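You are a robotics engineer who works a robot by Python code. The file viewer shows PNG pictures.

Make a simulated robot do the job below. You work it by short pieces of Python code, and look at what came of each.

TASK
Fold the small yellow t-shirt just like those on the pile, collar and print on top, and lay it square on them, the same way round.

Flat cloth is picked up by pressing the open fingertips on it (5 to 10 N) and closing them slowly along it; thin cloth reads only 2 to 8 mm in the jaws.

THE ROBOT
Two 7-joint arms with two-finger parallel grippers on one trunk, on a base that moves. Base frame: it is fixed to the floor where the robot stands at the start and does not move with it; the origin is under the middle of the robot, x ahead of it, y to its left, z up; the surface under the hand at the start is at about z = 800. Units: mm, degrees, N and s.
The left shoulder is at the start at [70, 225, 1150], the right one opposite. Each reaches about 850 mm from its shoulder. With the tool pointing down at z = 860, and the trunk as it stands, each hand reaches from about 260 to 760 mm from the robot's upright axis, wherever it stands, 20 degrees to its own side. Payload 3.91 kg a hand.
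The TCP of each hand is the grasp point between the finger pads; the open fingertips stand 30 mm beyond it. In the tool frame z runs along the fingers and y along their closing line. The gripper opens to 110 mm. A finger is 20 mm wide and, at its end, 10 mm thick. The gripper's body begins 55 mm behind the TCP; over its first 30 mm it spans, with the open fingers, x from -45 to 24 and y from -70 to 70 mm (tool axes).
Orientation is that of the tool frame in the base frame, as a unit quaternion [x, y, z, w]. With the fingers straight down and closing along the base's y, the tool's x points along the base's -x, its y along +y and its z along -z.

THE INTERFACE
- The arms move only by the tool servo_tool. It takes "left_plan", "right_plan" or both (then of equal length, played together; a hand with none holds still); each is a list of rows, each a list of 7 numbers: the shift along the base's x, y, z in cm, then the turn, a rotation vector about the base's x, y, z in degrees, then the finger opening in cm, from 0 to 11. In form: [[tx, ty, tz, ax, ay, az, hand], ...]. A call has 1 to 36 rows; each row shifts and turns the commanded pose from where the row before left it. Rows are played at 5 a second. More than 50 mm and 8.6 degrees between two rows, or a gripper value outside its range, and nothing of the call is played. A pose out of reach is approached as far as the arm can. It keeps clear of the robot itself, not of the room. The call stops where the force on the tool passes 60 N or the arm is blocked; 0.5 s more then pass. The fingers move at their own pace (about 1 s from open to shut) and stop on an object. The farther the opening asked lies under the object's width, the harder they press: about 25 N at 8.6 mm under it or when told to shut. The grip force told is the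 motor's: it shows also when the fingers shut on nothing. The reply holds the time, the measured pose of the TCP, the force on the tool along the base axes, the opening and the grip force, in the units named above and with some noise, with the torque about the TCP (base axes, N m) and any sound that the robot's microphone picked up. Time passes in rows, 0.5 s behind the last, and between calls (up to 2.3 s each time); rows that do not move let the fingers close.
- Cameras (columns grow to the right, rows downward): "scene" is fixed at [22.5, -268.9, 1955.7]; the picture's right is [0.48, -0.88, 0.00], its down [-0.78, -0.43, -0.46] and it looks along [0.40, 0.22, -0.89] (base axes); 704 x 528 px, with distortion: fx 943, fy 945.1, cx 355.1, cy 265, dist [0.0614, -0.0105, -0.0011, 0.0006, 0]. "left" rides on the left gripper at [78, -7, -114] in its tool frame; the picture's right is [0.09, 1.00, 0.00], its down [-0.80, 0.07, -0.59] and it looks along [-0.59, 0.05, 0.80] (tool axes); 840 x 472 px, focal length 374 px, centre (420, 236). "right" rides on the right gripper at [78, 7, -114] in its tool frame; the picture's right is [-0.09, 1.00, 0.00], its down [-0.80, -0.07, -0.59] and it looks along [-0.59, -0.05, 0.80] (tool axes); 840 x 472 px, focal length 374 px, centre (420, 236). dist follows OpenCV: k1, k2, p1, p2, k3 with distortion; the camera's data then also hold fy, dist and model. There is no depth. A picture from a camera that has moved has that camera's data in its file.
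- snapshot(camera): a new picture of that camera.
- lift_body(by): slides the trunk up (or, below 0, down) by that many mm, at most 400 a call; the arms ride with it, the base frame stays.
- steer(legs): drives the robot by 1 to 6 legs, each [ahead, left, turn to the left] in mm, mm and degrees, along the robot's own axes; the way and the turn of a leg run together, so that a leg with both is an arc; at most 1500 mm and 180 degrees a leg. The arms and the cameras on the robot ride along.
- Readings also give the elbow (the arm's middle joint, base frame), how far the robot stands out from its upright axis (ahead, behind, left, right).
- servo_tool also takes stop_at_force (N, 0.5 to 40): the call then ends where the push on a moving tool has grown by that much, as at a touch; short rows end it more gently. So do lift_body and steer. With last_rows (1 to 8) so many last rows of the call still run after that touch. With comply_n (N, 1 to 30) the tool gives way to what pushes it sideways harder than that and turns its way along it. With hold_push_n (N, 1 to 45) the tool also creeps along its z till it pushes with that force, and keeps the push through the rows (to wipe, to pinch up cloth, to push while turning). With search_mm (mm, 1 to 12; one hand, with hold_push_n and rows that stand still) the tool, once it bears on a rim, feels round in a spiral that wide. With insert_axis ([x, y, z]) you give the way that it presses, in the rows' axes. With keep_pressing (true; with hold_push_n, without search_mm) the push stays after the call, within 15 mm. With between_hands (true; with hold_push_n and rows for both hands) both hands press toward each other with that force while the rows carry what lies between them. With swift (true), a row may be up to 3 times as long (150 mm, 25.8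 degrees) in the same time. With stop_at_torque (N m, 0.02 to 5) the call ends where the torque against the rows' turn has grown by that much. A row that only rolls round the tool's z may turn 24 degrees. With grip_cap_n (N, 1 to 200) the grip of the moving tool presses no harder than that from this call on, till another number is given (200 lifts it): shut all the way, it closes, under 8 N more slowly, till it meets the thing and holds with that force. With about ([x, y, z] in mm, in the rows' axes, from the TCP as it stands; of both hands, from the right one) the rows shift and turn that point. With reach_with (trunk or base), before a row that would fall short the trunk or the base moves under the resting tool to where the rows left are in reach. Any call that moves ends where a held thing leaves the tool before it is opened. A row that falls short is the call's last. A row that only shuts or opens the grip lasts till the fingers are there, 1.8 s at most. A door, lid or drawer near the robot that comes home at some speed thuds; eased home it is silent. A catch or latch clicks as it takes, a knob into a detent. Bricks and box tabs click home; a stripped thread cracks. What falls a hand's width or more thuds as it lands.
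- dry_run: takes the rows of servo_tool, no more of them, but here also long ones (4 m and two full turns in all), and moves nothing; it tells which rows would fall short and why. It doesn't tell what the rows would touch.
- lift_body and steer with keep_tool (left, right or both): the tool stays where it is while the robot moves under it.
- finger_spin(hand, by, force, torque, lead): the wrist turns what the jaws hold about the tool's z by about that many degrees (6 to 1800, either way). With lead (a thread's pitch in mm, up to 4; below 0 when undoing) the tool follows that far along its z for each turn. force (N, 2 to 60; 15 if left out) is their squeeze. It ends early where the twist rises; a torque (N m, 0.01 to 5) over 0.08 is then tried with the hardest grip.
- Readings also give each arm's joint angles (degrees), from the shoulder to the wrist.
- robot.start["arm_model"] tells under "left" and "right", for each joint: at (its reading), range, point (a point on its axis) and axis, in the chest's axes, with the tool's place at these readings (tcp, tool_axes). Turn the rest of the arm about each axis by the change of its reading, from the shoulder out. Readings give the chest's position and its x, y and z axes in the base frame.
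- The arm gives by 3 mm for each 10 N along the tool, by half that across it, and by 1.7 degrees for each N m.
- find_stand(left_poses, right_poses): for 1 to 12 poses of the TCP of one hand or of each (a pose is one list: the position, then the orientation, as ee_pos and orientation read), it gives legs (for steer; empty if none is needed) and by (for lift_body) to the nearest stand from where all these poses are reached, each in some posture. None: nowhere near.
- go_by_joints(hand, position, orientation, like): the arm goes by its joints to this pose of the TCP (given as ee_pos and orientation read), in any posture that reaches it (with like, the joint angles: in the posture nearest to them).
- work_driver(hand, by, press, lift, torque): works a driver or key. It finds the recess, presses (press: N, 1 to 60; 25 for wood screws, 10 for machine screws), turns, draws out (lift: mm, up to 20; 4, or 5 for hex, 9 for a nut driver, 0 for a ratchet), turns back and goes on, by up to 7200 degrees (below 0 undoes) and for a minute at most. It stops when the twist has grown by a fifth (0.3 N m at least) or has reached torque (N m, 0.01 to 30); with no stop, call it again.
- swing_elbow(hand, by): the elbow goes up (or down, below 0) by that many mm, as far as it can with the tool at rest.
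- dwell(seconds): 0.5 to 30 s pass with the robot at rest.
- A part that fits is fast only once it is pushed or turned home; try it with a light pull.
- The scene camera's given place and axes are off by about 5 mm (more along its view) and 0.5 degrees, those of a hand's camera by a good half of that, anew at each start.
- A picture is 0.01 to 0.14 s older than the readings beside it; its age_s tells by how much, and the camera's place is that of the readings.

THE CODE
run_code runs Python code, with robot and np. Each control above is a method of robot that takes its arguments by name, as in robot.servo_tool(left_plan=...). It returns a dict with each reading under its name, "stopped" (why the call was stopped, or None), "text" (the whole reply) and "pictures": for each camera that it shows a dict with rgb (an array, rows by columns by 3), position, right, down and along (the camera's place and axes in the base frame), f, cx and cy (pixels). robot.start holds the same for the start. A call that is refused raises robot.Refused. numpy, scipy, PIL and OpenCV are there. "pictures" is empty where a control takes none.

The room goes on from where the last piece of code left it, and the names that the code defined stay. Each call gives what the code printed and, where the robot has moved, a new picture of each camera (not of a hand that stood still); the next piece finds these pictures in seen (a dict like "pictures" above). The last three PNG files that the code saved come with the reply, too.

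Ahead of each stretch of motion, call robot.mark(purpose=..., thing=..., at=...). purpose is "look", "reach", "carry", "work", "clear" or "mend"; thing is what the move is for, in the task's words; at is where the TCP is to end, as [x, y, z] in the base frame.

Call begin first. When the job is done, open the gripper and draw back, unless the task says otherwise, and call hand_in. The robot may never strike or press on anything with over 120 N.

Request:
begin()

```text
The code runs in /workdir/runs/start0.
t: 0.0
left_ee_pos: [562.7, 146.4, 1039.2]
left_orientation: [0.0, 1.0, 0.001, -0.001]
left_force: [0.0, 0.0, 0.0]
left_torque: [0.0, 0.0, 0.0]
left_opening: 109.9
left_gripper_force: 0.1
left_joint angles: [131.4, 16.4, -130.8, 78.5, -72.6, 43.6, 144.3]
left_elbow: [298.0, 295.0, 1333.0]
right_ee_pos: [418.6, -295.1, 1065.5]
right_orientation: [0.0, 1.0, 0.001, 0.0]
right_force: [0.0, 0.0, 0.0]
right_torque: [0.0, 0.0, 0.0]
right_opening: 109.9
right_gripper_force: 0.1
right_joint angles: [-13.8, 138.0, 26.2, 115.4, -70.3, 43.0, 140.7]
right_elbow: [142.0, -419.0, 1368.0]
trunk travel left (down, up): [-645.0, 295.0]
robot x, y, heading: [-0.1, 1.1, 0.1]
stands out: [620.0, 260.0, 370.0, 500.0]
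chest position: [4.6, -0.9, 1149.8]
chest axes: [[1.0, 0.0, -0.004], [0.0, 1.0, 0.0008], [0.004, -0.0008, 1.0]]
at 0 s; pictures: scene, right, left
```

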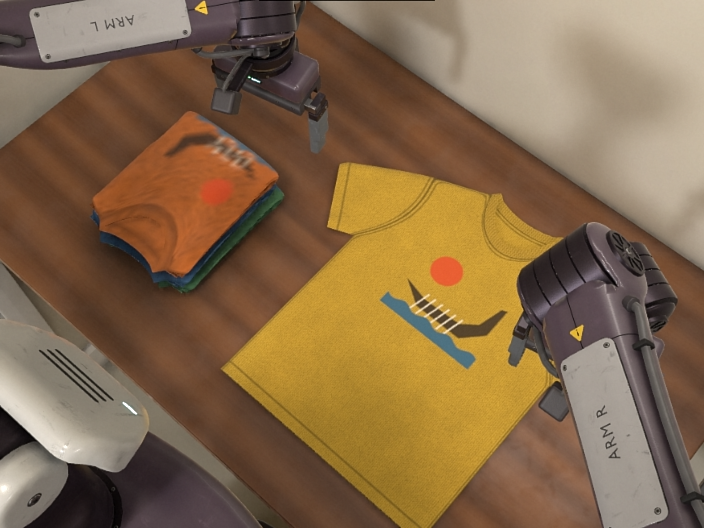

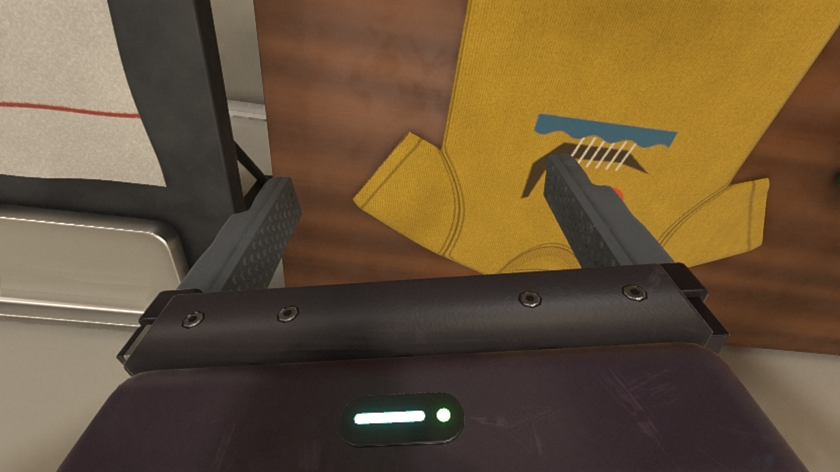

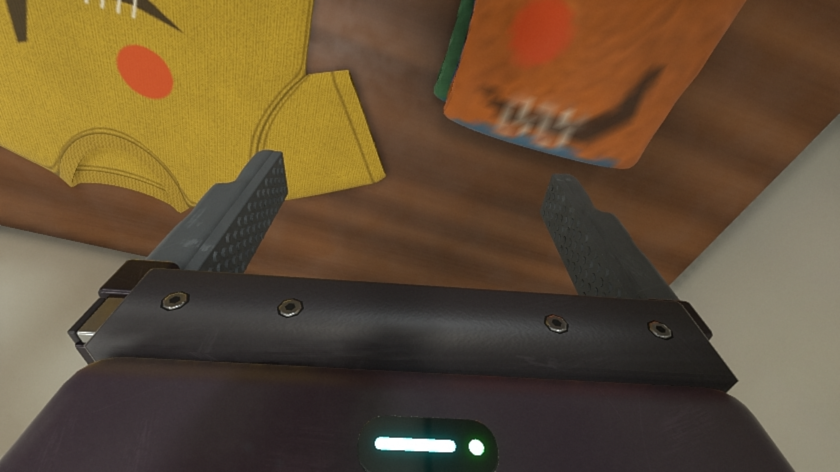

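```python
import cv2, numpy as np
from PIL import Image
print(robot.start.keys())
P=robot.start['pictures']
for k,v in P.items():
    print(k,{kk:(vv if kk!='rgb' else vv.shape) for kk,vv in v.items()})
def proj(c,pts):
    pts=np.asarray(pts,float).reshape(-1,3)
    d=pts-np.array(c['position'])
    x=d@np.array(c['right']);y=d@np.array(c['down']);z=d@np.array(c['along'])
    x=x/z;y=y/z
    if c.get('dist') is not None:
        k1,k2,p1,p2,k3=c['dist'];r2=x*x+y*y
        f=1+k1*r2+k2*r2**2+k3*r2**3
        x,y=x*f+2*p1*x*y+p2*(r2+2*x*x), y*f+p1*(r2+2*y*y)+2*p2*x*y
    u=c['f']*x+c['cx'];v=c.get('fy',c['f'])*y+c['cy']
    u[z<=0]=-1e4
    return np.stack([u,v],1)
def ray(c,uv):
    uv=np.asarray(uv,float).reshape(-1,2)
    K=np.array([[c['f'],0,c['cx']],[0,c.get('fy',c['f']),c['cy']],[0,0,1]])
    d=np.array(c['dist'],float) if c.get('dist') is not None else np.zeros(5)
    n=cv2.undistortPoints(uv.reshape(-1,1,2),K,d).reshape(-1,2)
    return n[:,:1]*np.array(c['right'])+n[:,1:]*np.array(c['down'])+np.array(c['along'])
def back(c,uv,z=800):
    r=ray(c,uv);p=np.array(c['position'])
    return p+r*((z-p[2])/r[:,2:])
def ortho(c,z=800,xr=(200,900),yr=(-550,600),s=1.0,grid=True):
    xs=np.arange(xr[1],xr[0],-1/s);ys=np.arange(yr[1],yr[0],-1/s)
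    X,Y=np.meshgrid(xs,ys,indexing='ij')
    uv=proj(c,np.stack([X,Y,np.full_like(X,z)],-1)).reshape(X.shape+(2,)).astype(np.float32)
    im=cv2.remap(np.ascontiguousarray(c['rgb']),uv[...,0],uv[...,1],cv2.INTER_CUBIC)
    if grid:
        g=im.copy()
        for x in range(int(np.ceil(xr[0]/50))*50,int(xr[1])+1,50):
            r=int(round((xr[1]-x)*s));cv2.line(g,(0,r),(im.shape[1],r),(255,255,255),1)
        for y in range(int(np.ceil(yr[0]/50))*50,int(yr[1])+1,50):
            r=int(round((yr[1]-y)*s));cv2.line(g,(r,0),(r,im.shape[0]),(255,255,255),1)
        im=cv2.addWeighted(im,.8,g,.2,0)
        for x in range(int(np.ceil(xr[0]/50))*50,int(xr[1])+1,50):
            cv2.putText(im,str(x),(0,int((xr[1]-x)*s)),0,.4,(0,255,255),1)
        for y in range(int(np.ceil(yr[0]/50))*50,int(yr[1])+1,50):
            cv2.putText(im,str(y),(int((yr[1]-y)*s),12),0,.4,(0,255,255),1)
    return im
def save(im,n): Image.fromarray(im).save(n)
for k in P: save(ortho(P[k]),f'o_{k}.png')
```

```text
dict_keys(['stopped', 'text', 't', 'left_ee_pos', 'left_orientation', 'left_force', 'left_torque', 'left_opening', 'left_gripper_force', 'left_joint angles', 'left_elbow', 'right_ee_pos', 'right_orientation', 'right_force', 'right_torque', 'right_opening', 'right_gripper_force', 'right_joint angles', 'right_elbow', 'trunk travel left (down, up)', 'robot x, y, heading', 'stands out', 'chest position', 'chest axes', 'pictures', 'arm_model'])
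scene {'position': array([  22.5, -268.9, 1955.7]), 'right': array([ 0.4788, -0.8779,  0.    ]), 'down': array([-0.7812, -0.426 , -0.4563]), 'along': array([ 0.4006,  0.2185, -0.8898]), 'f': 943.0, 'cx': 355.1, 'cy': 265.0, 'fy': 945.1, 'dist': array([ 0.0614, -0.0105, -0.0011,  0.0006,  0.    ]), 'model': 'radial', 'age_s': 0.075, 'rgb': (528, 704, 3)}
right {'position': array([ 341.2, -288.5, 1179. ]), 'right': array([0.0891, 0.996 , 0.0026]), 'down': array([ 0.8009, -0.0732,  0.5944]), 'along': array([ 0.5923, -0.0509, -0.8042]), 'f': 374.3, 'cx': 420.0, 'cy': 236.0, 'age_s': 0.016, 'rgb': (472, 840, 3)}
left {'position': array([ 484.2,  139.1, 1152.8]), 'right': array([-0.086 ,  0.9963,  0.0019]), 'down': array([0.8017, 0.0681, 0.5938]), 'along': array([ 0.5915,  0.0527, -0.8046]), 'f': 374.3, 'cx': 420.0, 'cy': 236.0, 'age_s': 0.036, 'rgb': (472, 840, 3)}
at 0 s; pictures: o_scene.png, o_right.png, o_left.png
```

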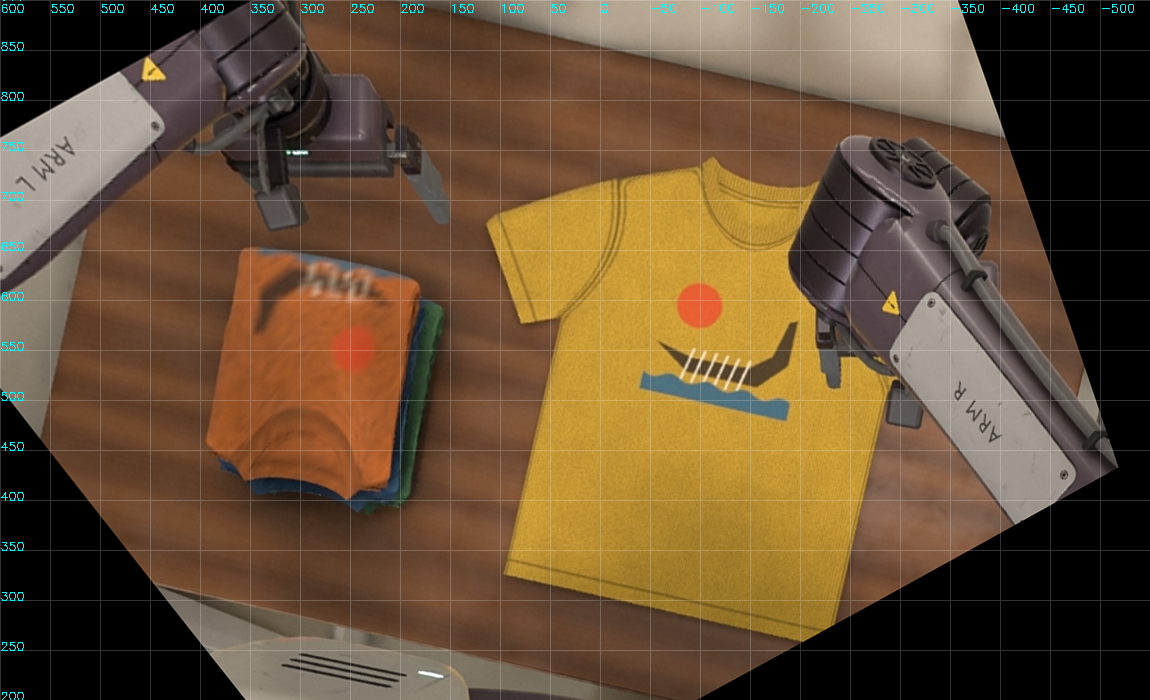

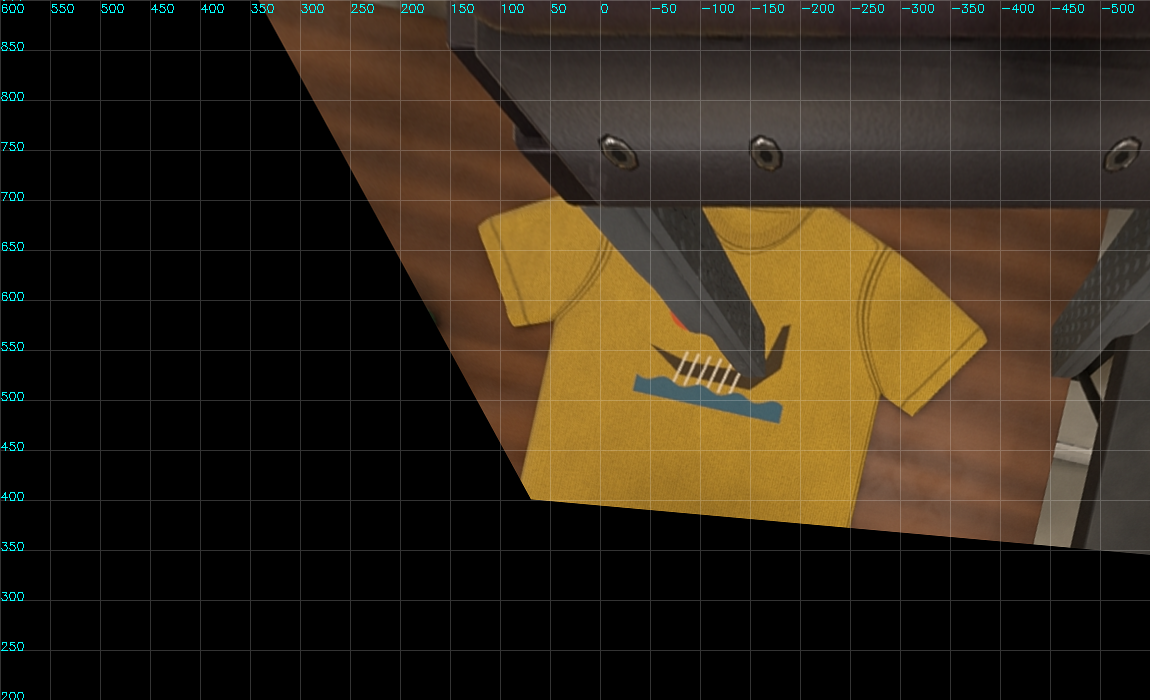

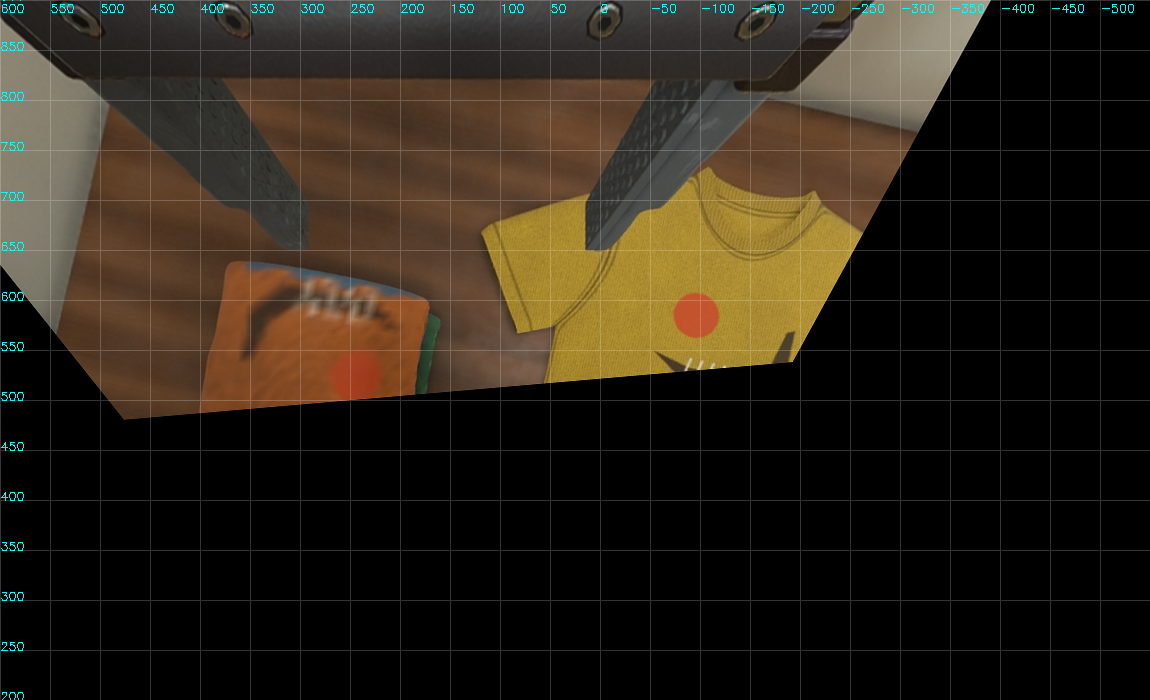

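```python
ims=[robot.snapshot(camera='scene') for i in range(6)]
print(ims[0].keys())
sc=dict(ims[0]['pictures']['scene'])
sc['rgb']=np.mean([i['pictures']['scene']['rgb'].astype(float) for i in ims],0).astype(np.uint8)
sc0=sc
save(cv2.resize(sc['rgb'][95:310,75:305],None,fx=5,fy=5,interpolation=cv2.INTER_CUBIC),'pile.png')
save(cv2.resize(P['left']['rgb'][0:200,410:770],None,fx=3.5,fy=3.5,interpolation=cv2.INTER_CUBIC),'pileL.png')
save(cv2.resize(sc['rgb'],None,fx=2,fy=2,interpolation=cv2.INTER_CUBIC),'sc.png')
print(robot.start['arm_model'])
```

```text
dict_keys(['stopped', 'text', 'taken', 'pictures'])
{'left': {'at': [131.37, 16.44, -130.78, 78.5, -72.58, 43.55, 144.33], 'range': [[-66.0, 170.0], [-23.0, 147.0], [-147.0, 147.0], [2.0, 144.0], [-84.0, 84.0], [-115.0, 115.0], [-172.0, 172.0]], 'point': [[65.4, 155.9, 0.3], [65.4, 225.9, 0.3], [130.0, 251.4, 57.6], [292.4, 296.4, 184.4], [510.7, 118.0, 137.9], [553.1, 148.1, 83.8], [553.5, 148.1, 28.8]], 'axis': [[0.0, -1.0, 0.0008], [-0.664, 0.0006, 0.7478], [-0.7172, -0.2835, -0.6366], [0.3646, 0.6259, -0.6895], [-0.5844, -0.4226, -0.6927], [-0.5825, 0.8128, -0.0044], [-0.0067, 0.0006, 1.0]], 'slides': [False, False, False, False, False, False, False], 'tcp': [554.4, 148.0, -106.2], 'tool_axes': [[-1.0, 0.0007, -0.0067], [0.0007, 1.0, -0.0006], [0.0067, -0.0006, -1.0]]}, 'right': {'at': [-13.77, 137.95, 26.24, 115.44, -70.34, 42.96, 140.73], 'range': [[-66.0, 170.0], [-23.0, 147.0], [-147.0, 147.0], [2.0, 144.0], [-84.0, 84.0], [-115.0, 115.0], [-172.0, 172.0]], 'point': [[65.4, -154.1, 0.6], [65.4, -224.1, 0.6], [81.1, -284.3, 65.7], [136.4, -418.3, 218.9], [368.6, -261.1, 164.2], [408.6, -293.4, 109.6], [409.0, -293.4, 54.6]], 'axis': [[0.0, -1.0, 0.0008], [-0.9722, 0.0002, 0.2341], [0.1738, -0.6692, 0.7225], [-0.2893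, 0.6666, 0.687], [0.5614, -0.4631, 0.6858], [0.6328, 0.7743, 0.0049], [0.0077, 0.0, -1.0]], 'slides': [False, False, False, False, False, False, False], 'tcp': [410.0, -293.4, -80.4], 'tool_axes': [[-1.0, -0.0001, -0.0077], [-0.0001, 1.0, 0.0], [0.0077, 0.0, -1.0]]}}
at 0 s; pictures: pile.png, pileL.png, sc.png
```

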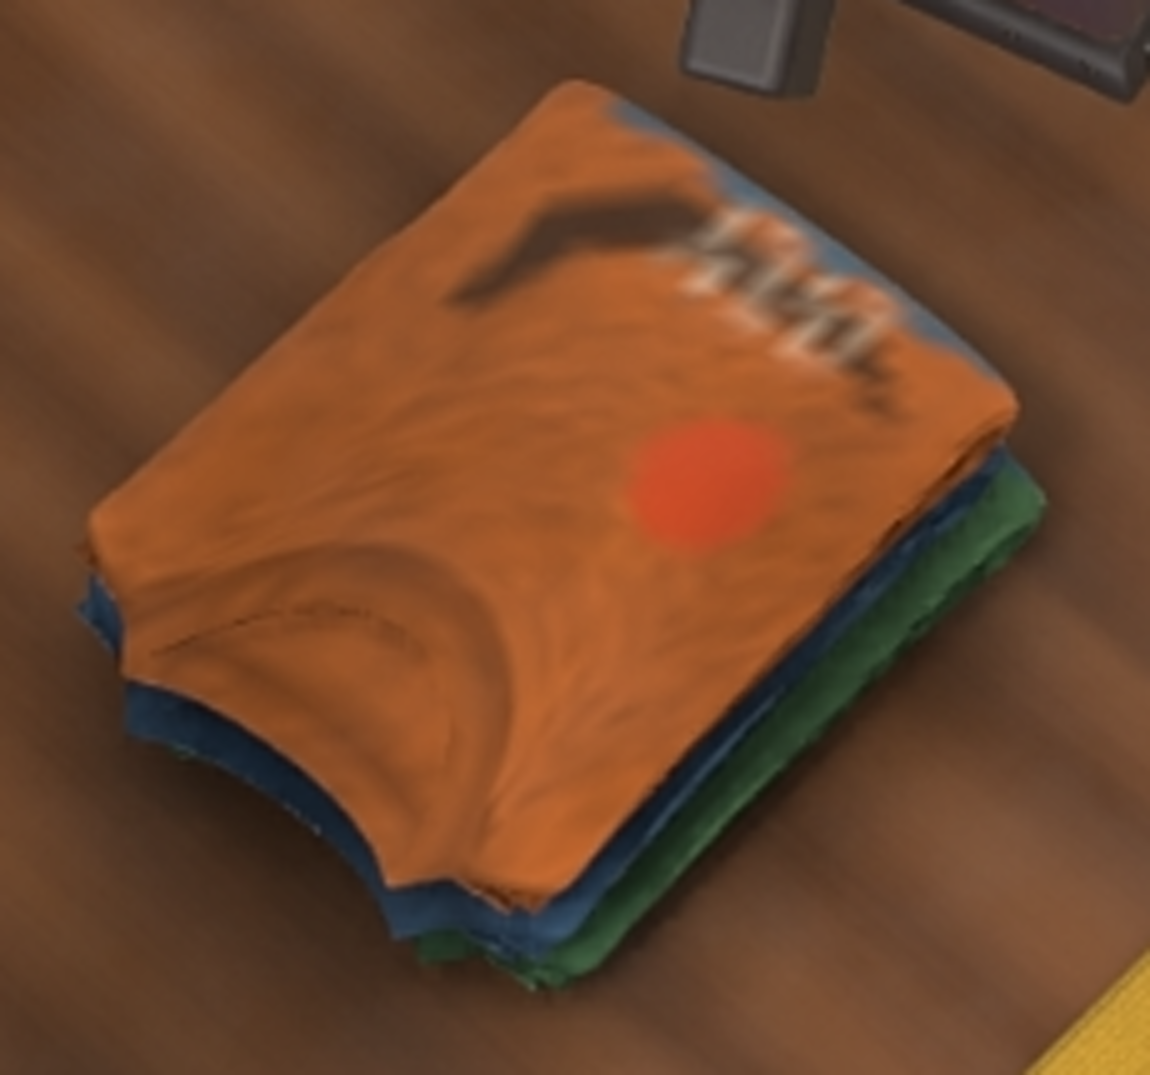

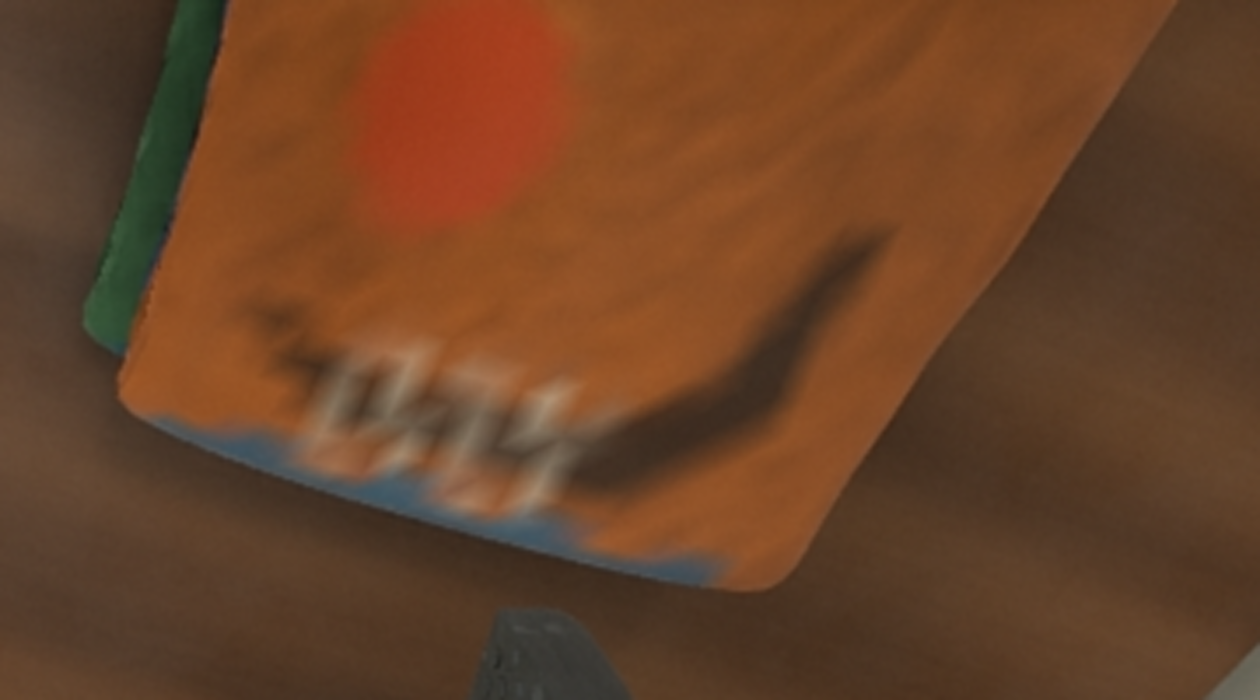

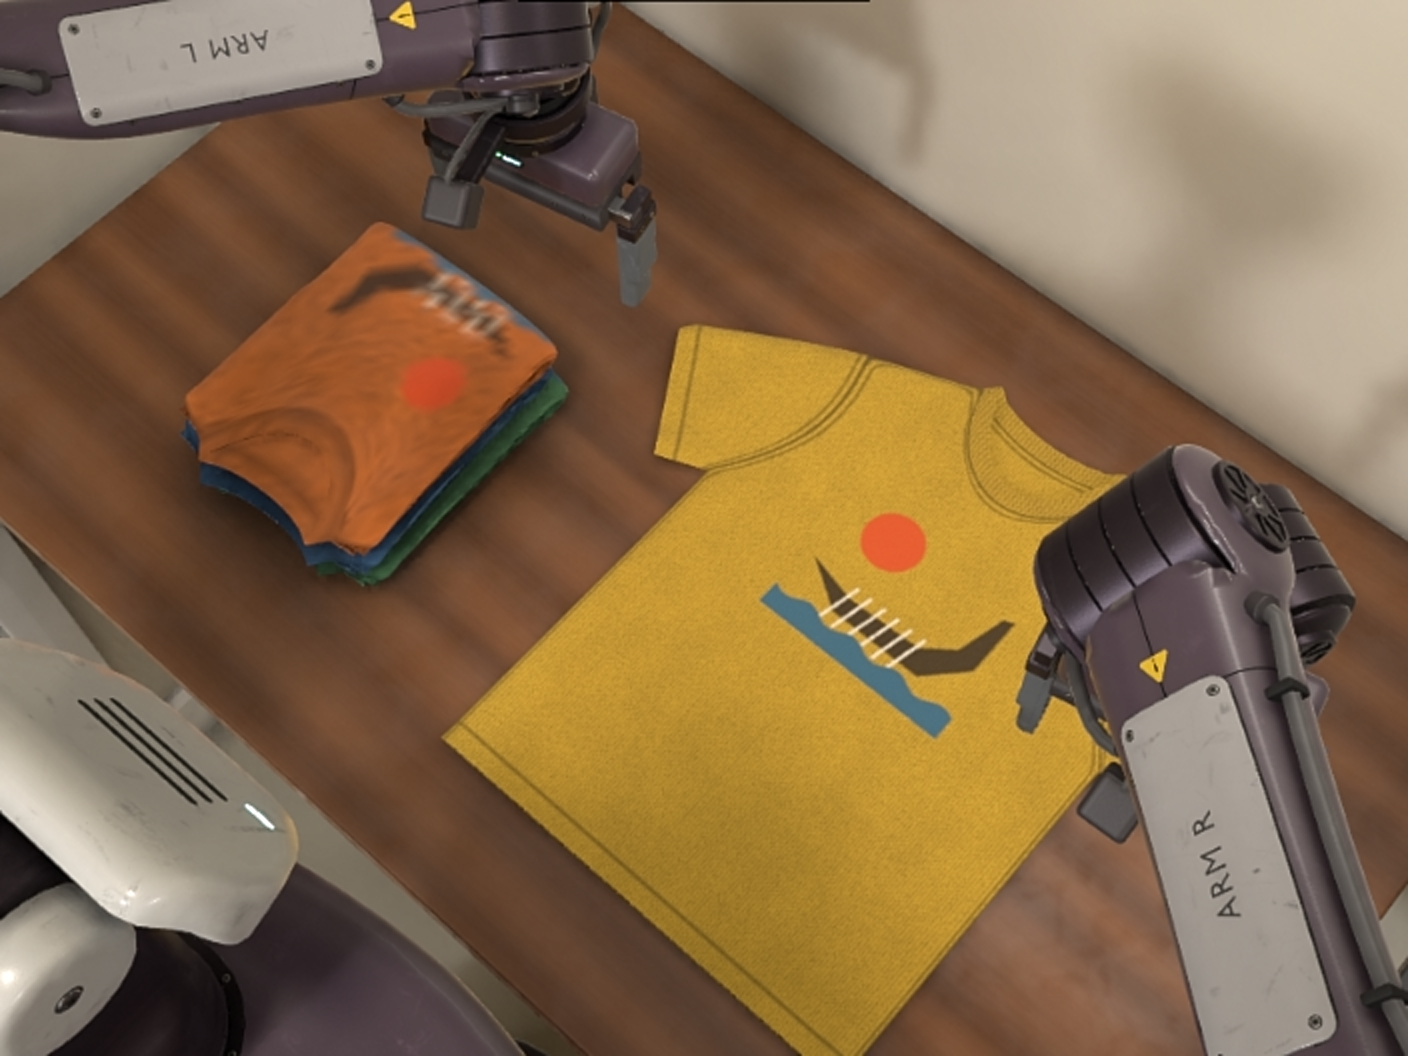

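```python
def tri(obs):
    A=np.zeros((3,3));b=np.zeros(3)
    for c,uv in obs:
        r=ray(c,uv)[0];r/=np.linalg.norm(r);M=np.eye(3)-np.outer(r,r);A+=M;b+=M@np.array(c['position'])
    p=np.linalg.solve(A,b)
    return p.round(1),[ (proj(c,p)[0]-uv).round(1) for c,uv in obs]
L0,R0=P['left'],P['right']
print('sun',tri([(sc,(446.5,271)),(L0,(145,72))]))
print('sleeve tip',tri([(sc,(339.5,163.5)),(L0,(385,177)),(R0,(769,179))]))
print('sleeve low',tri([(sc,(327.3,226.5)),(L0,(349,70))]))
print('wave L',tri([(sc,(380,300)),(R0,(677,132))]))
print('wave R',tri([(sc,(469.5,368.5)),(R0,(539,114))]))
print('collar L',tri([(sc,(500,193)),(L0,(183,212))]))
print('pile sun',tri([(sc,(216.7,191.7)),(L0,(543,28))]))
print('pile boat tip',tri([(sc,(164.5,155)),(L0,(665,66))]))
print('pile corner',tri([(sc,(278.5,176)),(L0,(444,113))]))
print('pile corner2',tri([(sc,(190,111)),(L0,(632,168))]))
for n,uv in dict(hemL=(221,368.5),pitL=(353,235),slL=(327.3,226.5),slT=(339.5,163.5),sh=(434,177),col=(500,193),hem2=(401,527),side2=(430,527),side3=(540,397)).items(): print(n,back(sc,uv).round(1))
for n,uv in dict(slT=(354,201),slLow=(410,131),pit=(442,149),sh=(449,258),side=(467,0)).items(): print('R',n,back(R0,uv).round(1))
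def ortho2(c,O,ang,z=800,ur=(-100,600),vr=(-400,650),s=1.2,step=50):
    a=np.radians(ang);eu=np.array([np.cos(a),np.sin(a)]);ev=np.array([-np.sin(a),np.cos(a)])
    us=np.arange(ur[1],ur[0],-1/s);vs=np.arange(vr[1],vr[0],-1/s)
    U,V=np.meshgrid(us,vs,indexing='ij')
    XY=np.array(O)+U[...,None]*eu+V[...,None]*ev
    uv=proj(c,np.concatenate([XY,np.full(U.shape+(1,),z)],-1)).reshape(U.shape+(2,)).astype(np.float32)
    im=cv2.remap(np.ascontiguousarray(c['rgb']),uv[...,0],uv[...,1],cv2.INTER_CUBIC)
    g=im.copy()
    uu=range(int(np.ceil(ur[0]/step))*step,int(ur[1])+1,step);vv=range(int(np.ceil(vr[0]/step))*step,int(vr[1])+1,step)
    for x in uu:
        r=int(round((ur[1]-x)*s));cv2.line(g,(0,r),(im.shape[1],r),(255,255,255),1)
    for y in vv:
        r=int(round((vr[1]-y)*s));cv2.line(g,(r,0),(r,im.shape[0]),(255,255,255),1)
    im=cv2.addWeighted(im,.78,g,.22,0)
    for x in uu: cv2.putText(im,str(x),(0,int((ur[1]-x)*s)),0,.4,(0,255,255),1)
    for y in vv: cv2.putText(im,str(y),(int((vr[1]-y)*s),12),0,.4,(0,255,255),1)
    return im
save(ortho2(sc,(289,-66),-12.5,vr=(-400,650),ur=(-150,600)),'a.png')
```

```text
sun (array([589.8, -98.6, 799.1]), [array([-2.3,  2.8]), array([-0.9,  5.6])])
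sleeve tip (array([647.6, 118.8, 789.9]), [array([-12.6,  17.8]), array([  1.2, -23.9]), array([-7.7, 44.6])])
sleeve low (array([573.1,  81. , 797.7]), [array([-3.2,  2.3]), array([-2.9,  5.7])])
wave L (array([504.1, -43.3, 816.3]), [array([-0.5,  0.8]), array([-0.2,  1.3])])
wave R (array([ 462.1, -191.6,  846.3]), [array([-0.2,  0.7]), array([0.1, 1. ])])
collar L (array([ 743.6, -111.3,  791.8]), [array([-1. ,  2.7]), array([0.2, 3.6])])
pile sun (array([514.9, 217. , 876.2]), [array([-4.2, -0.9]), array([-9.1,  2.6])])
pile boat tip (array([524.5, 298.2, 894.4]), [array([-1.3, -1.7]), array([-4.1, -2. ])])
pile corner (array([587.6, 165.3, 846.8]), [array([-3.2,  1.9]), array([-3.8,  5.3])])
pile corner2 (array([579.2, 284. , 933.6]), [array([-0.1, -0.5]), array([-0.5, -0.8])])
hemL [[326.5  95.8 800. ]]
pitL [[582.7  40.  800. ]]
slL [[577.4  78.3 800. ]]
slT [[677.4 114.2 800. ]]
sh [[722.5 -16.9 800. ]]
col [[ 743.3 -111.8  800. ]]
hem2 [[ 259.2 -202.5  800. ]]
side2 [[ 276. -233.  800.]]
side3 [[ 489.7 -283.9  800. ]]
R slT [[ 562.2 -385.3  800. ]]
R slLow [[ 483.8 -310.7  800. ]]
R pit [[ 506.7 -278.6  800. ]]
R sh [[ 659.7 -277.7  800. ]]
R side [[ 372.9 -249.8  800. ]]
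at 0 s; pictures: a.png
```

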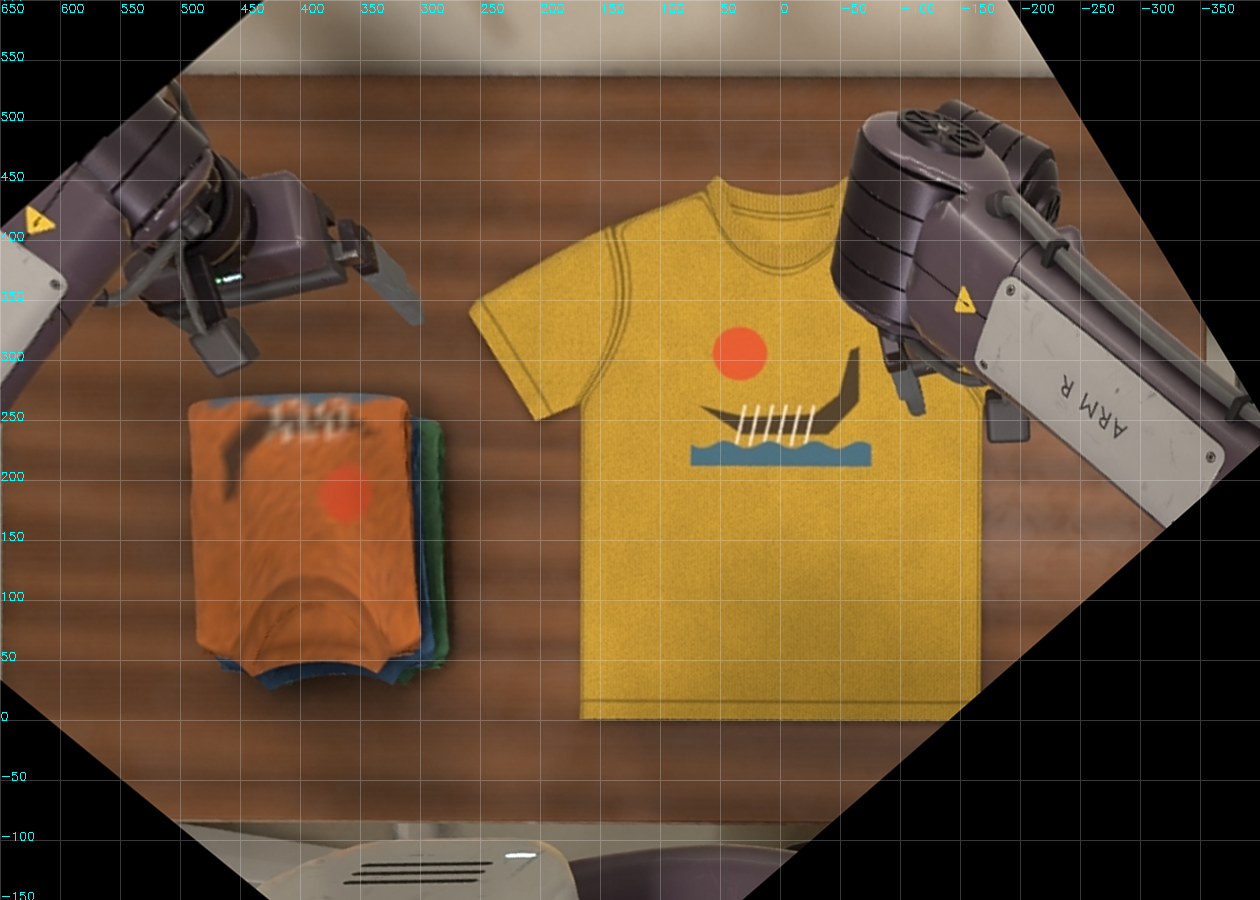

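```python
from scipy.spatial.transform import Rotation as Rot, Slerp
from scipy.optimize import least_squares
from scipy.interpolate import PchipInterpolator
ANG=-12.5
O=np.array([289.,-66.,0]);RT=Rot.from_euler('z',ANG,degrees=True)
def W(u,v,z): return O+RT.apply([u,v,0])+np.array([0,0,z])
def UV(p): return RT.inv().apply(np.array(p,float)-O)
RD=Rot.from_quat([0,1,0,0])
def ori(yaw=0,au=0,av=0):
    # yaw about vertical (table frame), then tilt about table u and v axes
    return RT*Rot.from_rotvec(np.radians([au,av,0]))*Rot.from_euler('z',yaw,degrees=True)*RD
def tcp_from_tip(tip,R): return np.array(tip)-R.apply([0,0,30])
state=dict(robot.start)
def cur(h): return np.array(state[h+'_ee_pos'],float),Rot.from_quat(state[h+'_orientation'])
def rows_from(h,poses,start=None):
    p,R=start if start is not None else cur(h)
    out=[]
    for (q,S,g) in poses:
        out.append([*((q-p)/10),*np.degrees((S*R.inv()).as_rotvec()),g/10]);p,R=q,S
    return [[float(x) for x in r] for r in out]
AM=robot.start['arm_model']
def fk(h,q):
    m=AM[h];R=np.eye(3);t=np.zeros(3);pts=[]
    for a,p,q0,qi in zip(m['axis'],m['point'],m['at'],q):
        a=np.array(a)/np.linalg.norm(a);p=np.array(p)
        pts.append(R@p+t)
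        Ri=Rot.from_rotvec(a*np.radians(qi-q0)).as_matrix()
        t=R@(p-Ri@p)+t;R=R@Ri
    return R@np.array(m['tcp'])+t,R@np.array(m['tool_axes']).T,np.array(pts)
def ik(h,p,R,q0,chest=None,head=0,w=0.02):
    chest=np.array([4.6,-.9,1149.8]) if chest is None else np.array(chest)
    C=Rot.from_euler('z',head,degrees=True)
    pl=C.inv().apply(p-chest);Rl=(C.inv()*R).as_matrix()
    lo,hi=np.array(AM[h]['range']).T
    def f(q):
        a,B,_=fk(h,q)
        return np.r_[a-pl,300*Rot.from_matrix(B@Rl.T).as_rotvec(),w*(q-q0)]
    s=least_squares(f,np.clip(q0,lo+2.1,hi-2.1),bounds=(lo+2,hi-2))
    return s.x,np.linalg.norm(s.fun[:6]),C.apply(fk(h,s.x)[2])+chest
for tilt in (0,-8,-15):
    Rr=ori(180,0,tilt)
    pr=[(np.array([600,-150,980.]),ori(90),50),(tcp_from_tip(W(405,89,880),Rr),Rr,50),(tcp_from_tip(W(405,89,800),Rr),Rr,50)]
    pl=[(np.array([420,80,980.]),ori(0),50),(W(18,89,910),ori(0),50),(W(18,89,830),ori(0),50)]
    r=robot.dry_run(left_plan=rows_from('left',pl),right_plan=rows_from('right',pr))
    print(tilt,Rr.apply([0,0,1]).round(2),r['text'])
    print(ik('right',pr[-1][0],Rr,np.array(AM['right']['at']))[:2])
print(ik('left',pl[-1][0],pl[-1][1],np.array(AM['left']['at'])))
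print(r.keys())
```

```text
0 [ 0.  0. -1.] left hand would fall short: row 2, 3 (row 2: joint 5, 7 at its end (1 is at the shoulder); short by 49.0 mm and 0.0 degrees; another posture of the arm reaches the last pose; with reach_with the robot looks for a place from which the rows are in reach)
right hand would fall short: row 1, 2, 3 (row 1: joint 2, 5 at its end (1 is at the shoulder); short by 94.0 mm and 29.0 degrees; the last pose is in reach with the trunk moved by -50.0 mm; with reach_with the robot looks for a place from which the rows are in reach)
(array([-64.        , 145.        ,  48.47885501,  92.17694049,
       -43.09058781,  15.70221278, -17.002769  ]), np.float64(195.16520253208958))
-8 [ 0.14 -0.03 -0.99] left hand would fall short: row 2, 3 (row 2: joint 5, 7 at its end (1 is at the shoulder); short by 49.0 mm and 0.0 degrees; another posture of the arm reaches the last pose; with reach_with the robot looks for a place from which the rows are in reach)
right hand would fall short: row 1, 2, 3 (row 1: joint 2, 5 at its end (1 is at the shoulder); short by 94.0 mm and 29.0 degrees; another posture of the arm reaches the last pose; with reach_with the robot looks for a place from which the rows are in reach)
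(array([-64.        , 145.        ,  48.42859201,  94.2501905 ,
       -41.87343044,   8.83137099, -17.35364813]), np.float64(181.947202640691))
-15 [ 0.25 -0.06 -0.97] left hand would fall short: row 2, 3 (row 2: joint 5, 7 at its end (1 is at the shoulder); short by 49.0 mm and 0.0 degrees; another posture of the arm reaches the last pose; with reach_with the robot looks for a place from which the rows are in reach)
right hand would fall short: row 1, 2, 3 (row 1: joint 2, 5 at its end (1 is at the shoulder); short by 94.0 mm and 29.0 degrees; another posture of the arm reaches the last pose; with reach_with the robot looks for a place from which the rows are in reach)
(array([-64.        , 145.        ,  48.10288601,  96.20536821,
       -40.50415508,   2.61164035, -17.61728431]), np.float64(172.40394626996326))
(array([ 85.18501842,  20.12170981, -97.66937996, 114.84761344,
       -82.        ,  -6.62942038, 170.        ]), np.float64(18.044862440409585), array([[  70.        ,  155.        , 1150.1       ],
       [  70.0404084 ,  224.99998622, 1150.08277062],
       [ 154.3192931 ,  255.94194014, 1143.27357974],
       [ 357.39756397,  309.58579019, 1124.3380773 ],
       [ 350.1472727 ,   26.08728968, 1089.41339423],
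       [ 339.90325613,   25.01094997, 1015.0865376 ],
       [ 338.73998923,   23.72854609,  960.11234138]]))
dict_keys(['stopped', 'text', 'left hand would fall short', 'right hand would fall short', 'pictures'])
at 0 s; pictures: scene
```

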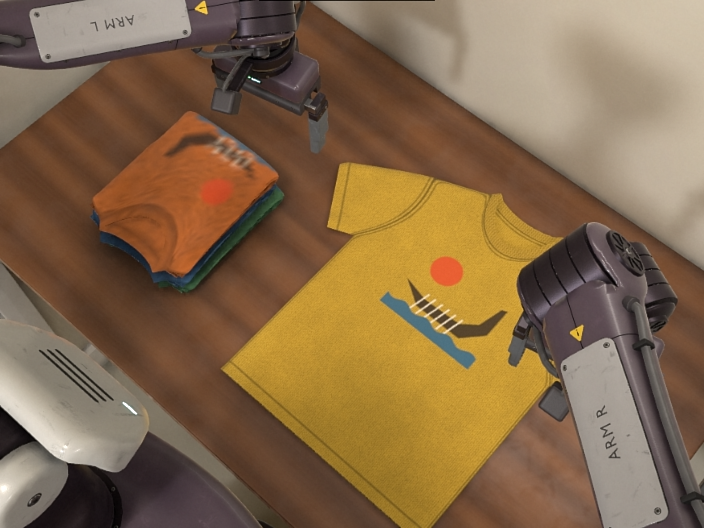

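```python
import time
MOD={h:dict(a=np.array(AM[h]['axis'])/np.linalg.norm(AM[h]['axis'],axis=1)[:,None],p=np.array(AM[h]['point']),q0=np.array(AM[h]['at']),lo=np.array(AM[h]['range'])[:,0],hi=np.array(AM[h]['range'])[:,1],tcp=np.array(AM[h]['tcp']),T=Rot.from_matrix(np.array(AM[h]['tool_axes']).T).as_matrix()) for h in AM}
def fkb(h,Q):
    m=MOD[h];n=len(Q);R=np.tile(np.eye(3),(n,1,1));t=np.zeros((n,3));A=[];Pp=[]
    for i in range(7):
        a=m['a'][i];p=m['p'][i]
        A.append(R@a);Pp.append(R@p+t)
        th=np.radians(Q[:,i]-m['q0'][i]);K=np.array([[0,-a[2],a[1]],[a[2],0,-a[0]],[-a[1],a[0],0]])
        Ri=np.eye(3)+np.sin(th)[:,None,None]*K+(1-np.cos(th))[:,None,None]*(K@K)
        t=np.einsum('nij,nj->ni',R,p-Ri@p)+t;R=R@Ri
    return R@m['tcp']+t,R@m['T'],np.stack(A,1),np.stack(Pp,1)
def ikb(h,p,R,Q,chest=(4.6,-.9,1149.8),head=0,it=60,mg=3):
    m=MOD[h];C=Rot.from_euler('z',head,degrees=True);chest=np.array(chest)
    pl=C.inv().apply(p-chest);Rl=(C.inv()*R).as_matrix();Q=Q.copy();lo=m['lo']+mg;hi=m['hi']-mg
    for k in range(it):
        a,B,A,Pp=fkb(h,Q)
        e=np.c_[pl-a,250*Rot.from_matrix(Rl@B.transpose(0,2,1)).as_rotvec()]
        J=np.concatenate([np.cross(A,a[:,None]-Pp),250*A],2).transpose(0,2,1)
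        def sol(J): return np.einsum('nji,nj->ni',J,np.linalg.solve(J@J.transpose(0,2,1)+100*np.eye(6),e[...,None])[...,0])
        d=sol(J);blk=((Q<=lo+1e-6)&(d<0))|((Q>=hi-1e-6)&(d>0));d=np.degrees(sol(J*(~blk)[:,None,:]))
        d*=np.minimum(1,20/(np.abs(d).max(1)+1e-9))[:,None]
        Q=np.clip(Q+d,lo,hi)
    a,B,A,Pp=fkb(h,Q)
    e=np.linalg.norm(np.c_[pl-a,250*Rot.from_matrix(Rl@B.transpose(0,2,1)).as_rotvec()],axis=1)
    return Q,e,C.apply(Pp[:,3])+chest
rng=np.random.default_rng(0)
def sols(h,p,R,n=200,show=4,**k):
    m=MOD[h];Q=rng.uniform(m['lo'],m['hi'],(n,7));Q,e,el=ikb(h,p,R,Q,**k)
    ok=e<2
    if not ok.any(): print('   none, best',e.min().round(0));return
    Q=Q[ok];el=el[ok];mar=np.minimum(Q-m['lo'],m['hi']-Q)[:,:6].min(1)
    out=[]
    for i in np.argsort(-mar):
        if all(np.abs(Q[i]-Q[j])[:6].max()>45 for j in out): out.append(i)
    for i in out[:show]: print('   ',Q[i].round(0),'margin',mar[i].round(0),'elbow',el[i].round(0))
t0=time.time()
for nm,h,tip,R in [('A grasp','left',W(18,89,800),ori(0)),('A grasp','right',W(405,89,800),ori(0,0,-5)),
   ('A top','left',W(330,190,1170),ori(-90)),('A top','right',W(330,-197,1170),ori(90)),
   ('A down','left',W(60,190,805),ori(-90,0,-45)),('A down','right',W(60,-197,805),ori(90,0,-45)),
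   ('B','left',W(295,190,800),ori(-90)),('B','right',W(380,-110,800),ori(90)),
   ('C','left',W(217,190,800),ori(0)),('C','right',W(77,190,800),ori(0)),
   ('C','left',W(217,-200,800),ori(0)),('C','right',W(77,-200,800),ori(0)),
   ('C2','right',W(217,190,800),ori(0)),('C2','left',W(77,190,800),ori(0)),
   ('C2','right',W(217,-200,800),ori(0)),('C2','left',W(77,-200,800),ori(0)),
   ('D','left',W(50,440,860),ori(-90,0,-40)),('D','right',W(50,300,860),ori(90,0,-40))]:
    print(nm,h,UV(tip).round(0));sols(h,tcp_from_tip(tip,R),R)
print(time.time()-t0)
```

```text
A grasp left [ 18.  89. 800.]
    [ 125.   -0. -133.  122.  -38.   11. -169.] margin 14.0 elbow [ 324.  208. 1311.]
A grasp right [405.  89. 800.]
    [ 66. -10. -10.  22. -25. -83.  51.] margin 13.0 elbow [ 348. -170. 1051.]
    [ 64. -16.  -8.  24.  22. -85.   8.] margin 7.0 elbow [ 338. -142. 1043.]
A top left [ 330.  190. 1170.]
   none, best 15.0
A top right [ 330. -197. 1170.]
   none, best 19.0
A down left [ 60. 190. 805.]
    [164. 141. 133. 140.  43. -61. -86.] margin 4.0 elbow [ 19. 403. 913.]
    [-13.  41. -49. 140.  43. -61. -83.] margin 4.0 elbow [ 29. 412. 918.]
    [ 107.   27. -141.  140.  -40.  -64.   79.] margin 4.0 elbow [ 334.  352. 1216.]
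    [ -41.   -6.  -26.  140.   30.  -53. -127.] margin 4.0 elbow [-109.  185.  912.]
A down right [  60. -197.  805.]
   none, best 39.0
B left [295. 190. 800.]
    [  98.   -4. -132.   47.  -62.   34.   43.] margin 15.0 elbow [ 367.  191. 1181.]
    [  42.  -12.  -12.   62.   -2. -105.  -84.] margin 10.0 elbow [281. 160. 946.]
    [  54.  -14.    8.   40.  -73. -105.  -24.] margin 9.0 elbow [320. 157. 997.]
    [  53.  -13.  -29.   44.   68. -106. -142.] margin 9.0 elbow [311. 146. 989.]
B right [ 380. -110.  800.]
    [  98.   19. -129.   49.  -66.   29.   46.] margin 18.0 elbow [ 358. -307. 1178.]
    [ 99. -12. 133.  51.  62.  33. 149.] margin 11.0 elbow [ 365. -177. 1187.]
    [  42.    2.    3.   64.   -1. -106.  -80.] margin 9.0 elbow [ 285. -236.  941.]
    [  46.   -0.   17.   57.  -47. -107.  -44.] margin 8.0 elbow [ 302. -229.  959.]
C left [217. 190. 800.]
    [ 104.   11. -125.   78.  -61.   20.  145.] margin 22.0 elbow [ 361.  268. 1213.]
C right [ 77. 190. 800.]
    [  99.   -8. -111.   84.  -69.   11. -165.] margin 15.0 elbow [ 362. -165. 1191.]
C left [ 217. -200.  800.]
   none, best 102.0
C right [  77. -200.  800.]
    [ 112.   72. -128.  133.  -73.   -6.  160.] margin 11.0 elbow [ 172. -506. 1179.]
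    [-53. 113.  34. 134. -65.  -4. 162.] margin 10.0 elbow [ 182. -496. 1216.]
C2 right [217. 190. 800.]
    [  94.  -13. -114.   49.  -73.   19.  166.] margin 10.0 elbow [ 359. -141. 1162.]
    [  40.  -18.  -38.   63.   39. -108.   15.] margin 5.0 elbow [ 262. -119.  945.]
C2 left [ 77. 190. 800.]
    [ 109.   27. -124.  114.  -61.    6.  161.] margin 23.0 elbow [ 334.  345. 1231.]
C2 right [ 217. -200.  800.]
    [ 110.   56. -128.  104.  -67.    6.  147.] margin 17.0 elbow [ 243. -465. 1202.]
    [-54. 135.  27. 106. -50.  15. 155.] margin 12.0 elbow [ 258. -430. 1265.]
    [ 121.  -20.  144.  107.   43.   17. -158.] margin 3.0 elbow [ 323. -135. 1286.]
C2 left [  77. -200.  800.]
   none, best 66.0
D left [ 50. 440. 860.]
    [-31.  49.  38. 130. -69. -25. -10.] margin 14.0 elbow [-12. 460. 981.]
    [125.  -1. 131. 131.  67. -24.  44.] margin 13.0 elbow [ 323.  233. 1313.]
    [ 126.  116. -132.  132.  -52.  -19.   -4.] margin 12.0 elbow [ -19.  501. 1069.]
    [ 74. 107. -93. 133. -33. -14.   3.] margin 11.0 elbow [   2.  517. 1168.]
D right [ 50. 300. 860.]
    [  45.  -20.  -84.   82.    8. -110.   -4.] margin 3.0 elbow [ 267. -106.  957.]
1.0428619384765625
at 0 s; pictures: none, as the robot has not moved
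```

```python
seed=np.array([105,20,-125,80,-60,10,0.])
def best(h,tip,R,stand=(0,0,0,0),n=24):
    # stand: du,dv (table frame), heading (base frame), dz
    m=MOD[h];du,dv,hd,dz=stand
    C=Rot.from_euler('z',hd,degrees=True)
    chest=RT.apply([du,dv,0])+C.apply([4.6,-.9,1149.8+dz])
    Q=seed+rng.normal(0,1,(n,7))*[20,20,15,25,15,30,90];Q=np.clip(Q,m['lo'],m['hi'])
    Q,e,el=ikb(h,tcp_from_tip(tip,R),R,Q,chest=chest,head=hd,it=30,mg=1)
    ok=(e<2)&(Q[:,0]>40)&(Q[:,2]<-60)&(Q[:,4]<20)
    if not ok.any(): return -1,None,None
    mar=np.minimum(Q-m['lo'],m['hi']-Q)[:,:6].min(1)-999*~ok
    i=mar.argmax();return int(mar[i]),Q[i].round(0),el[i].round(0)
keys=[('Ag L','left',W(18,89,800),ori(0)),('Ag R','right',W(405,89,800),ori(180,0,0)),('Ag R10','right',W(405,89,800),ori(180,0,-10)),
 ('mid L','left',W(230,170,1100),ori(-45,0,-25)),('mid R','right',W(504,-104,1100),ori(135,0,-25)),
 ('top L','left',W(480,190,1170),ori(-90,0,-55)),('top R','right',W(480,-197,1170),ori(90,0,-55)),
 ('dn L','left',W(110,190,805),ori(-90,0,-35)),('dn R','right',W(110,-197,805),ori(90,0,-35)),
 ('B L','left',W(350,190,800),ori(-90)),('B R','right',W(430,-120,800),ori(90))]
print(' '*22,*[k[0].rjust(6) for k in keys])
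for st in [(0,0,0,0),(0,0,0,-60),(0,0,0,60),(0,0,0,150),(0,0,10,0),(0,0,10,60),(0,60,0,0),(0,60,5,0),(30,60,0,0),(0,0,-12.5,0),(0,0,-12.5,60),(0,0,-12.5,150)]:
    print(str(st).ljust(22),*[str(best(h,t,R,st)[0]).rjust(6) for n,h,t,R in keys])
for n,h,t,R in keys: print(n,best(h,t,R,(0,60,5,0)))
```

```text
                         Ag L   Ag R Ag R10  mid L  mid R  top L  top R   dn L   dn R    B L    B R
(0, 0, 0, 0)               17     -1     -1     12     -1     29     25     15     -1     -1     -1
(0, 0, 0, -60)             19     -1      1     17     -1     22     23     10     -1     -1     -1
(0, 0, 0, 60)               9     -1     -1     22     15     33     26     21      5     -1     -1
(0, 0, 0, 150)             25     -1     -1     20     21     37     36     33     21     -1     -1
(0, 0, 10, 0)              10     -1     20     28     11      5     19     22     -1     -1     15
(0, 0, 10, 60)             19     -1     23     27     15     12     23     28     -1     -1     19
(0, 60, 0, 0)              22     -1     20     17      5     21     26     18     -1     -1     -1
(0, 60, 5, 0)              14      1     18     25     10      9     22     22     -1     -1     11
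(30, 60, 0, 0)             22      7     22     19     13     27     24     14     -1      1     16
(0, 0, -12.5, 0)           14     -1     -1     17     -1     31     31      6      5     16     -1
(0, 0, -12.5, 60)          12     -1     -1     19     -1     33     34     12     12     18     -1
(0, 0, -12.5, 150)         24     -1     -1     19     -1     39     40     26     26     -1     -1
Ag L (14, array([ 114.,   -9., -119.,  110.,  -51.,   12., -171.]), array([ 339.,  251., 1263.]))
Ag R (1, array([  90.,   -3., -146.,   20.,  -62.,   51.,  -36.]), array([ 398., -106., 1134.]))
Ag R10 (20, array([  95.,   12., -122.,   46.,  -64.,   16.,  -33.]), array([ 402., -178., 1165.]))
mid L (19, array([ 139.,    6., -111.,   88.,  -65.,   26.,  114.]), array([ 265.,  320., 1371.]))
mid R (11, array([ 124.,   24., -136.,   38.,  -72.,   31.,  -13.]), array([ 351., -245., 1296.]))
top L (9, array([108., -13., -76.,  24., -57., -19.,  12.]), array([ 341.,  224., 1245.]))
top R (22, array([ 140.,   64., -121.,   85.,  -61.,  -12.,   33.]), array([ 226., -413., 1256.]))
dn L (21, array([  96.,   18., -115.,  122.,  -62.,  -42.,   81.]), array([ 345.,  390., 1172.]))
dn R (-1, None, None)
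B L (-1, None, None)
B R (14, array([  92.,   23., -133.,   29.,  -69.,   37.,   30.]), array([ 392., -239., 1150.]))
at 0 s; pictures: none, as the robot has not moved
```

```python
def lay(u0,v0,th):
    # fold line of flipped shirt: hem end at (u0,v0); d along shirt, n toward the unfolded side
    a=np.radians(th);d=np.array([np.cos(a),-np.sin(a)]);n=np.array([np.sin(a),np.cos(a)])
    def F(s,t,z=800):
        p=np.array([u0,v0])+s*d+t*n;return W(p[0],p[1],z)
    def Rf(yaw,tilt): # tilt>0: tool points along +n
        return RT*Rot.from_rotvec(np.radians(tilt)*np.array([d[0],d[1],0]))*Rot.from_euler('z',yaw-th,degrees=True)*RD
    return F,Rf
for dv,hd in [(60,0),(60,-5),(90,0),(0,0)]:
  print('stand',dv,hd,'Ag',[best('left',W(18,89,800),ori(180),(0,dv,hd,0))[0]]+[best('right',W(405,89,800),ori(180,0,-t),(0,dv,hd,0))[0] for t in (5,8,12,18)])
  for (u0,v0,th) in [(60,210,90),(30,210,90),(20,210,83),(0,210,77)]:
    F,Rf=lay(u0,v0,th)
    print('  ',(u0,v0,th),'dn',[(dz,best('left',F(18,0,805),Rf(180,35),(0,dv,hd,dz))[0],best('right',F(405,0,805),Rf(180,35),(0,dv,hd,dz))[0]) for dz in (100,150,220)],
      'B',[(dz,best('left',F(18,240),Rf(180,0),(0,dv,hd,dz))[0],best('right',F(335,325),Rf(180,0),(0,dv,hd,dz))[0]) for dz in (0,60,100)])
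print(Rf(180,35).apply([0,0,1]))
```

```text
stand 60 0 Ag [22, 1, 18, 20, 25]
   (60, 210, 90) dn [(100, 20, -1), (150, 27, -1), (220, 1, -1)] B [(0, 9, 16), (60, 5, 19), (100, 1, 19)]
   (30, 210, 90) dn [(100, 19, -1), (150, 26, -1), (220, 9, -1)] B [(0, 17, 18), (60, 16, 21), (100, 13, 21)]
   (20, 210, 83) dn [(100, 13, -1), (150, 24, -1), (220, 13, -1)] B [(0, 17, 17), (60, 18, 20), (100, 20, 21)]
   (0, 210, 77) dn [(100, 7, 12), (150, 28, -1), (220, 15, -1)] B [(0, 20, 14), (60, 22, 18), (100, 16, 13)]
stand 60 -5 Ag [26, -1, -1, 9, 21]
   (60, 210, 90) dn [(100, 18, -1), (150, 27, -1), (220, 3, -1)] B [(0, 18, 15), (60, 18, 17), (100, 15, 9)]
   (30, 210, 90) dn [(100, 17, -1), (150, 18, -1), (220, 15, -1)] B [(0, 18, 18), (60, 22, 20), (100, 20, 22)]
   (20, 210, 83) dn [(100, 18, 11), (150, 20, -1), (220, 9, -1)] B [(0, 16, 16), (60, 21, 16), (100, 24, 5)]
   (0, 210, 77) dn [(100, 5, 13), (150, 26, 22), (220, 14, -1)] B [(0, 21, 9), (60, 19, 1), (100, 23, -1)]
stand 90 0 Ag [18, 15, 17, 22, 25]
   (60, 210, 90) dn [(100, 26, -1), (150, 17, -1), (220, 9, -1)] B [(0, 5, 17), (60, 1, 20), (100, -1, 21)]
   (30, 210, 90) dn [(100, 21, -1), (150, 28, -1), (220, 16, -1)] B [(0, 13, 18), (60, 11, 21), (100, 8, 23)]
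   (20, 210, 83) dn [(100, 19, 11), (150, 28, -1), (220, 18, -1)] B [(0, 19, 16), (60, 18, 19), (100, 16, 19)]
   (0, 210, 77) dn [(100, 4, 14), (150, 23, -1), (220, 21, -1)] B [(0, 21, 15), (60, 22, 18), (100, 22, 17)]
stand 0 0 Ag [24, -1, -1, 3, 17]
   (60, 210, 90) dn [(100, 18, -1), (150, 23, -1), (220, 4, -1)] B [(0, 15, 17), (60, 14, 20), (100, 10, 20)]
   (30, 210, 90) dn [(100, 8, -1), (150, 23, -1), (220, 9, -1)] B [(0, 19, 19), (60, 21, 21), (100, 18, 23)]
   (20, 210, 83) dn [(100, 14, -1), (150, 12, -1), (220, 10, -1)] B [(0, 19, 16), (60, 21, 19), (100, 17, 17)]
   (0, 210, 77) dn [(100, 16, 11), (150, 10, -1), (220, 1, -1)] B [(0, 20, 13), (60, 22, 6), (100, 23, -1)]
[ 0.5735546   0.00500534 -0.81915204]
at 0 s; pictures: none, as the robot has not moved
```

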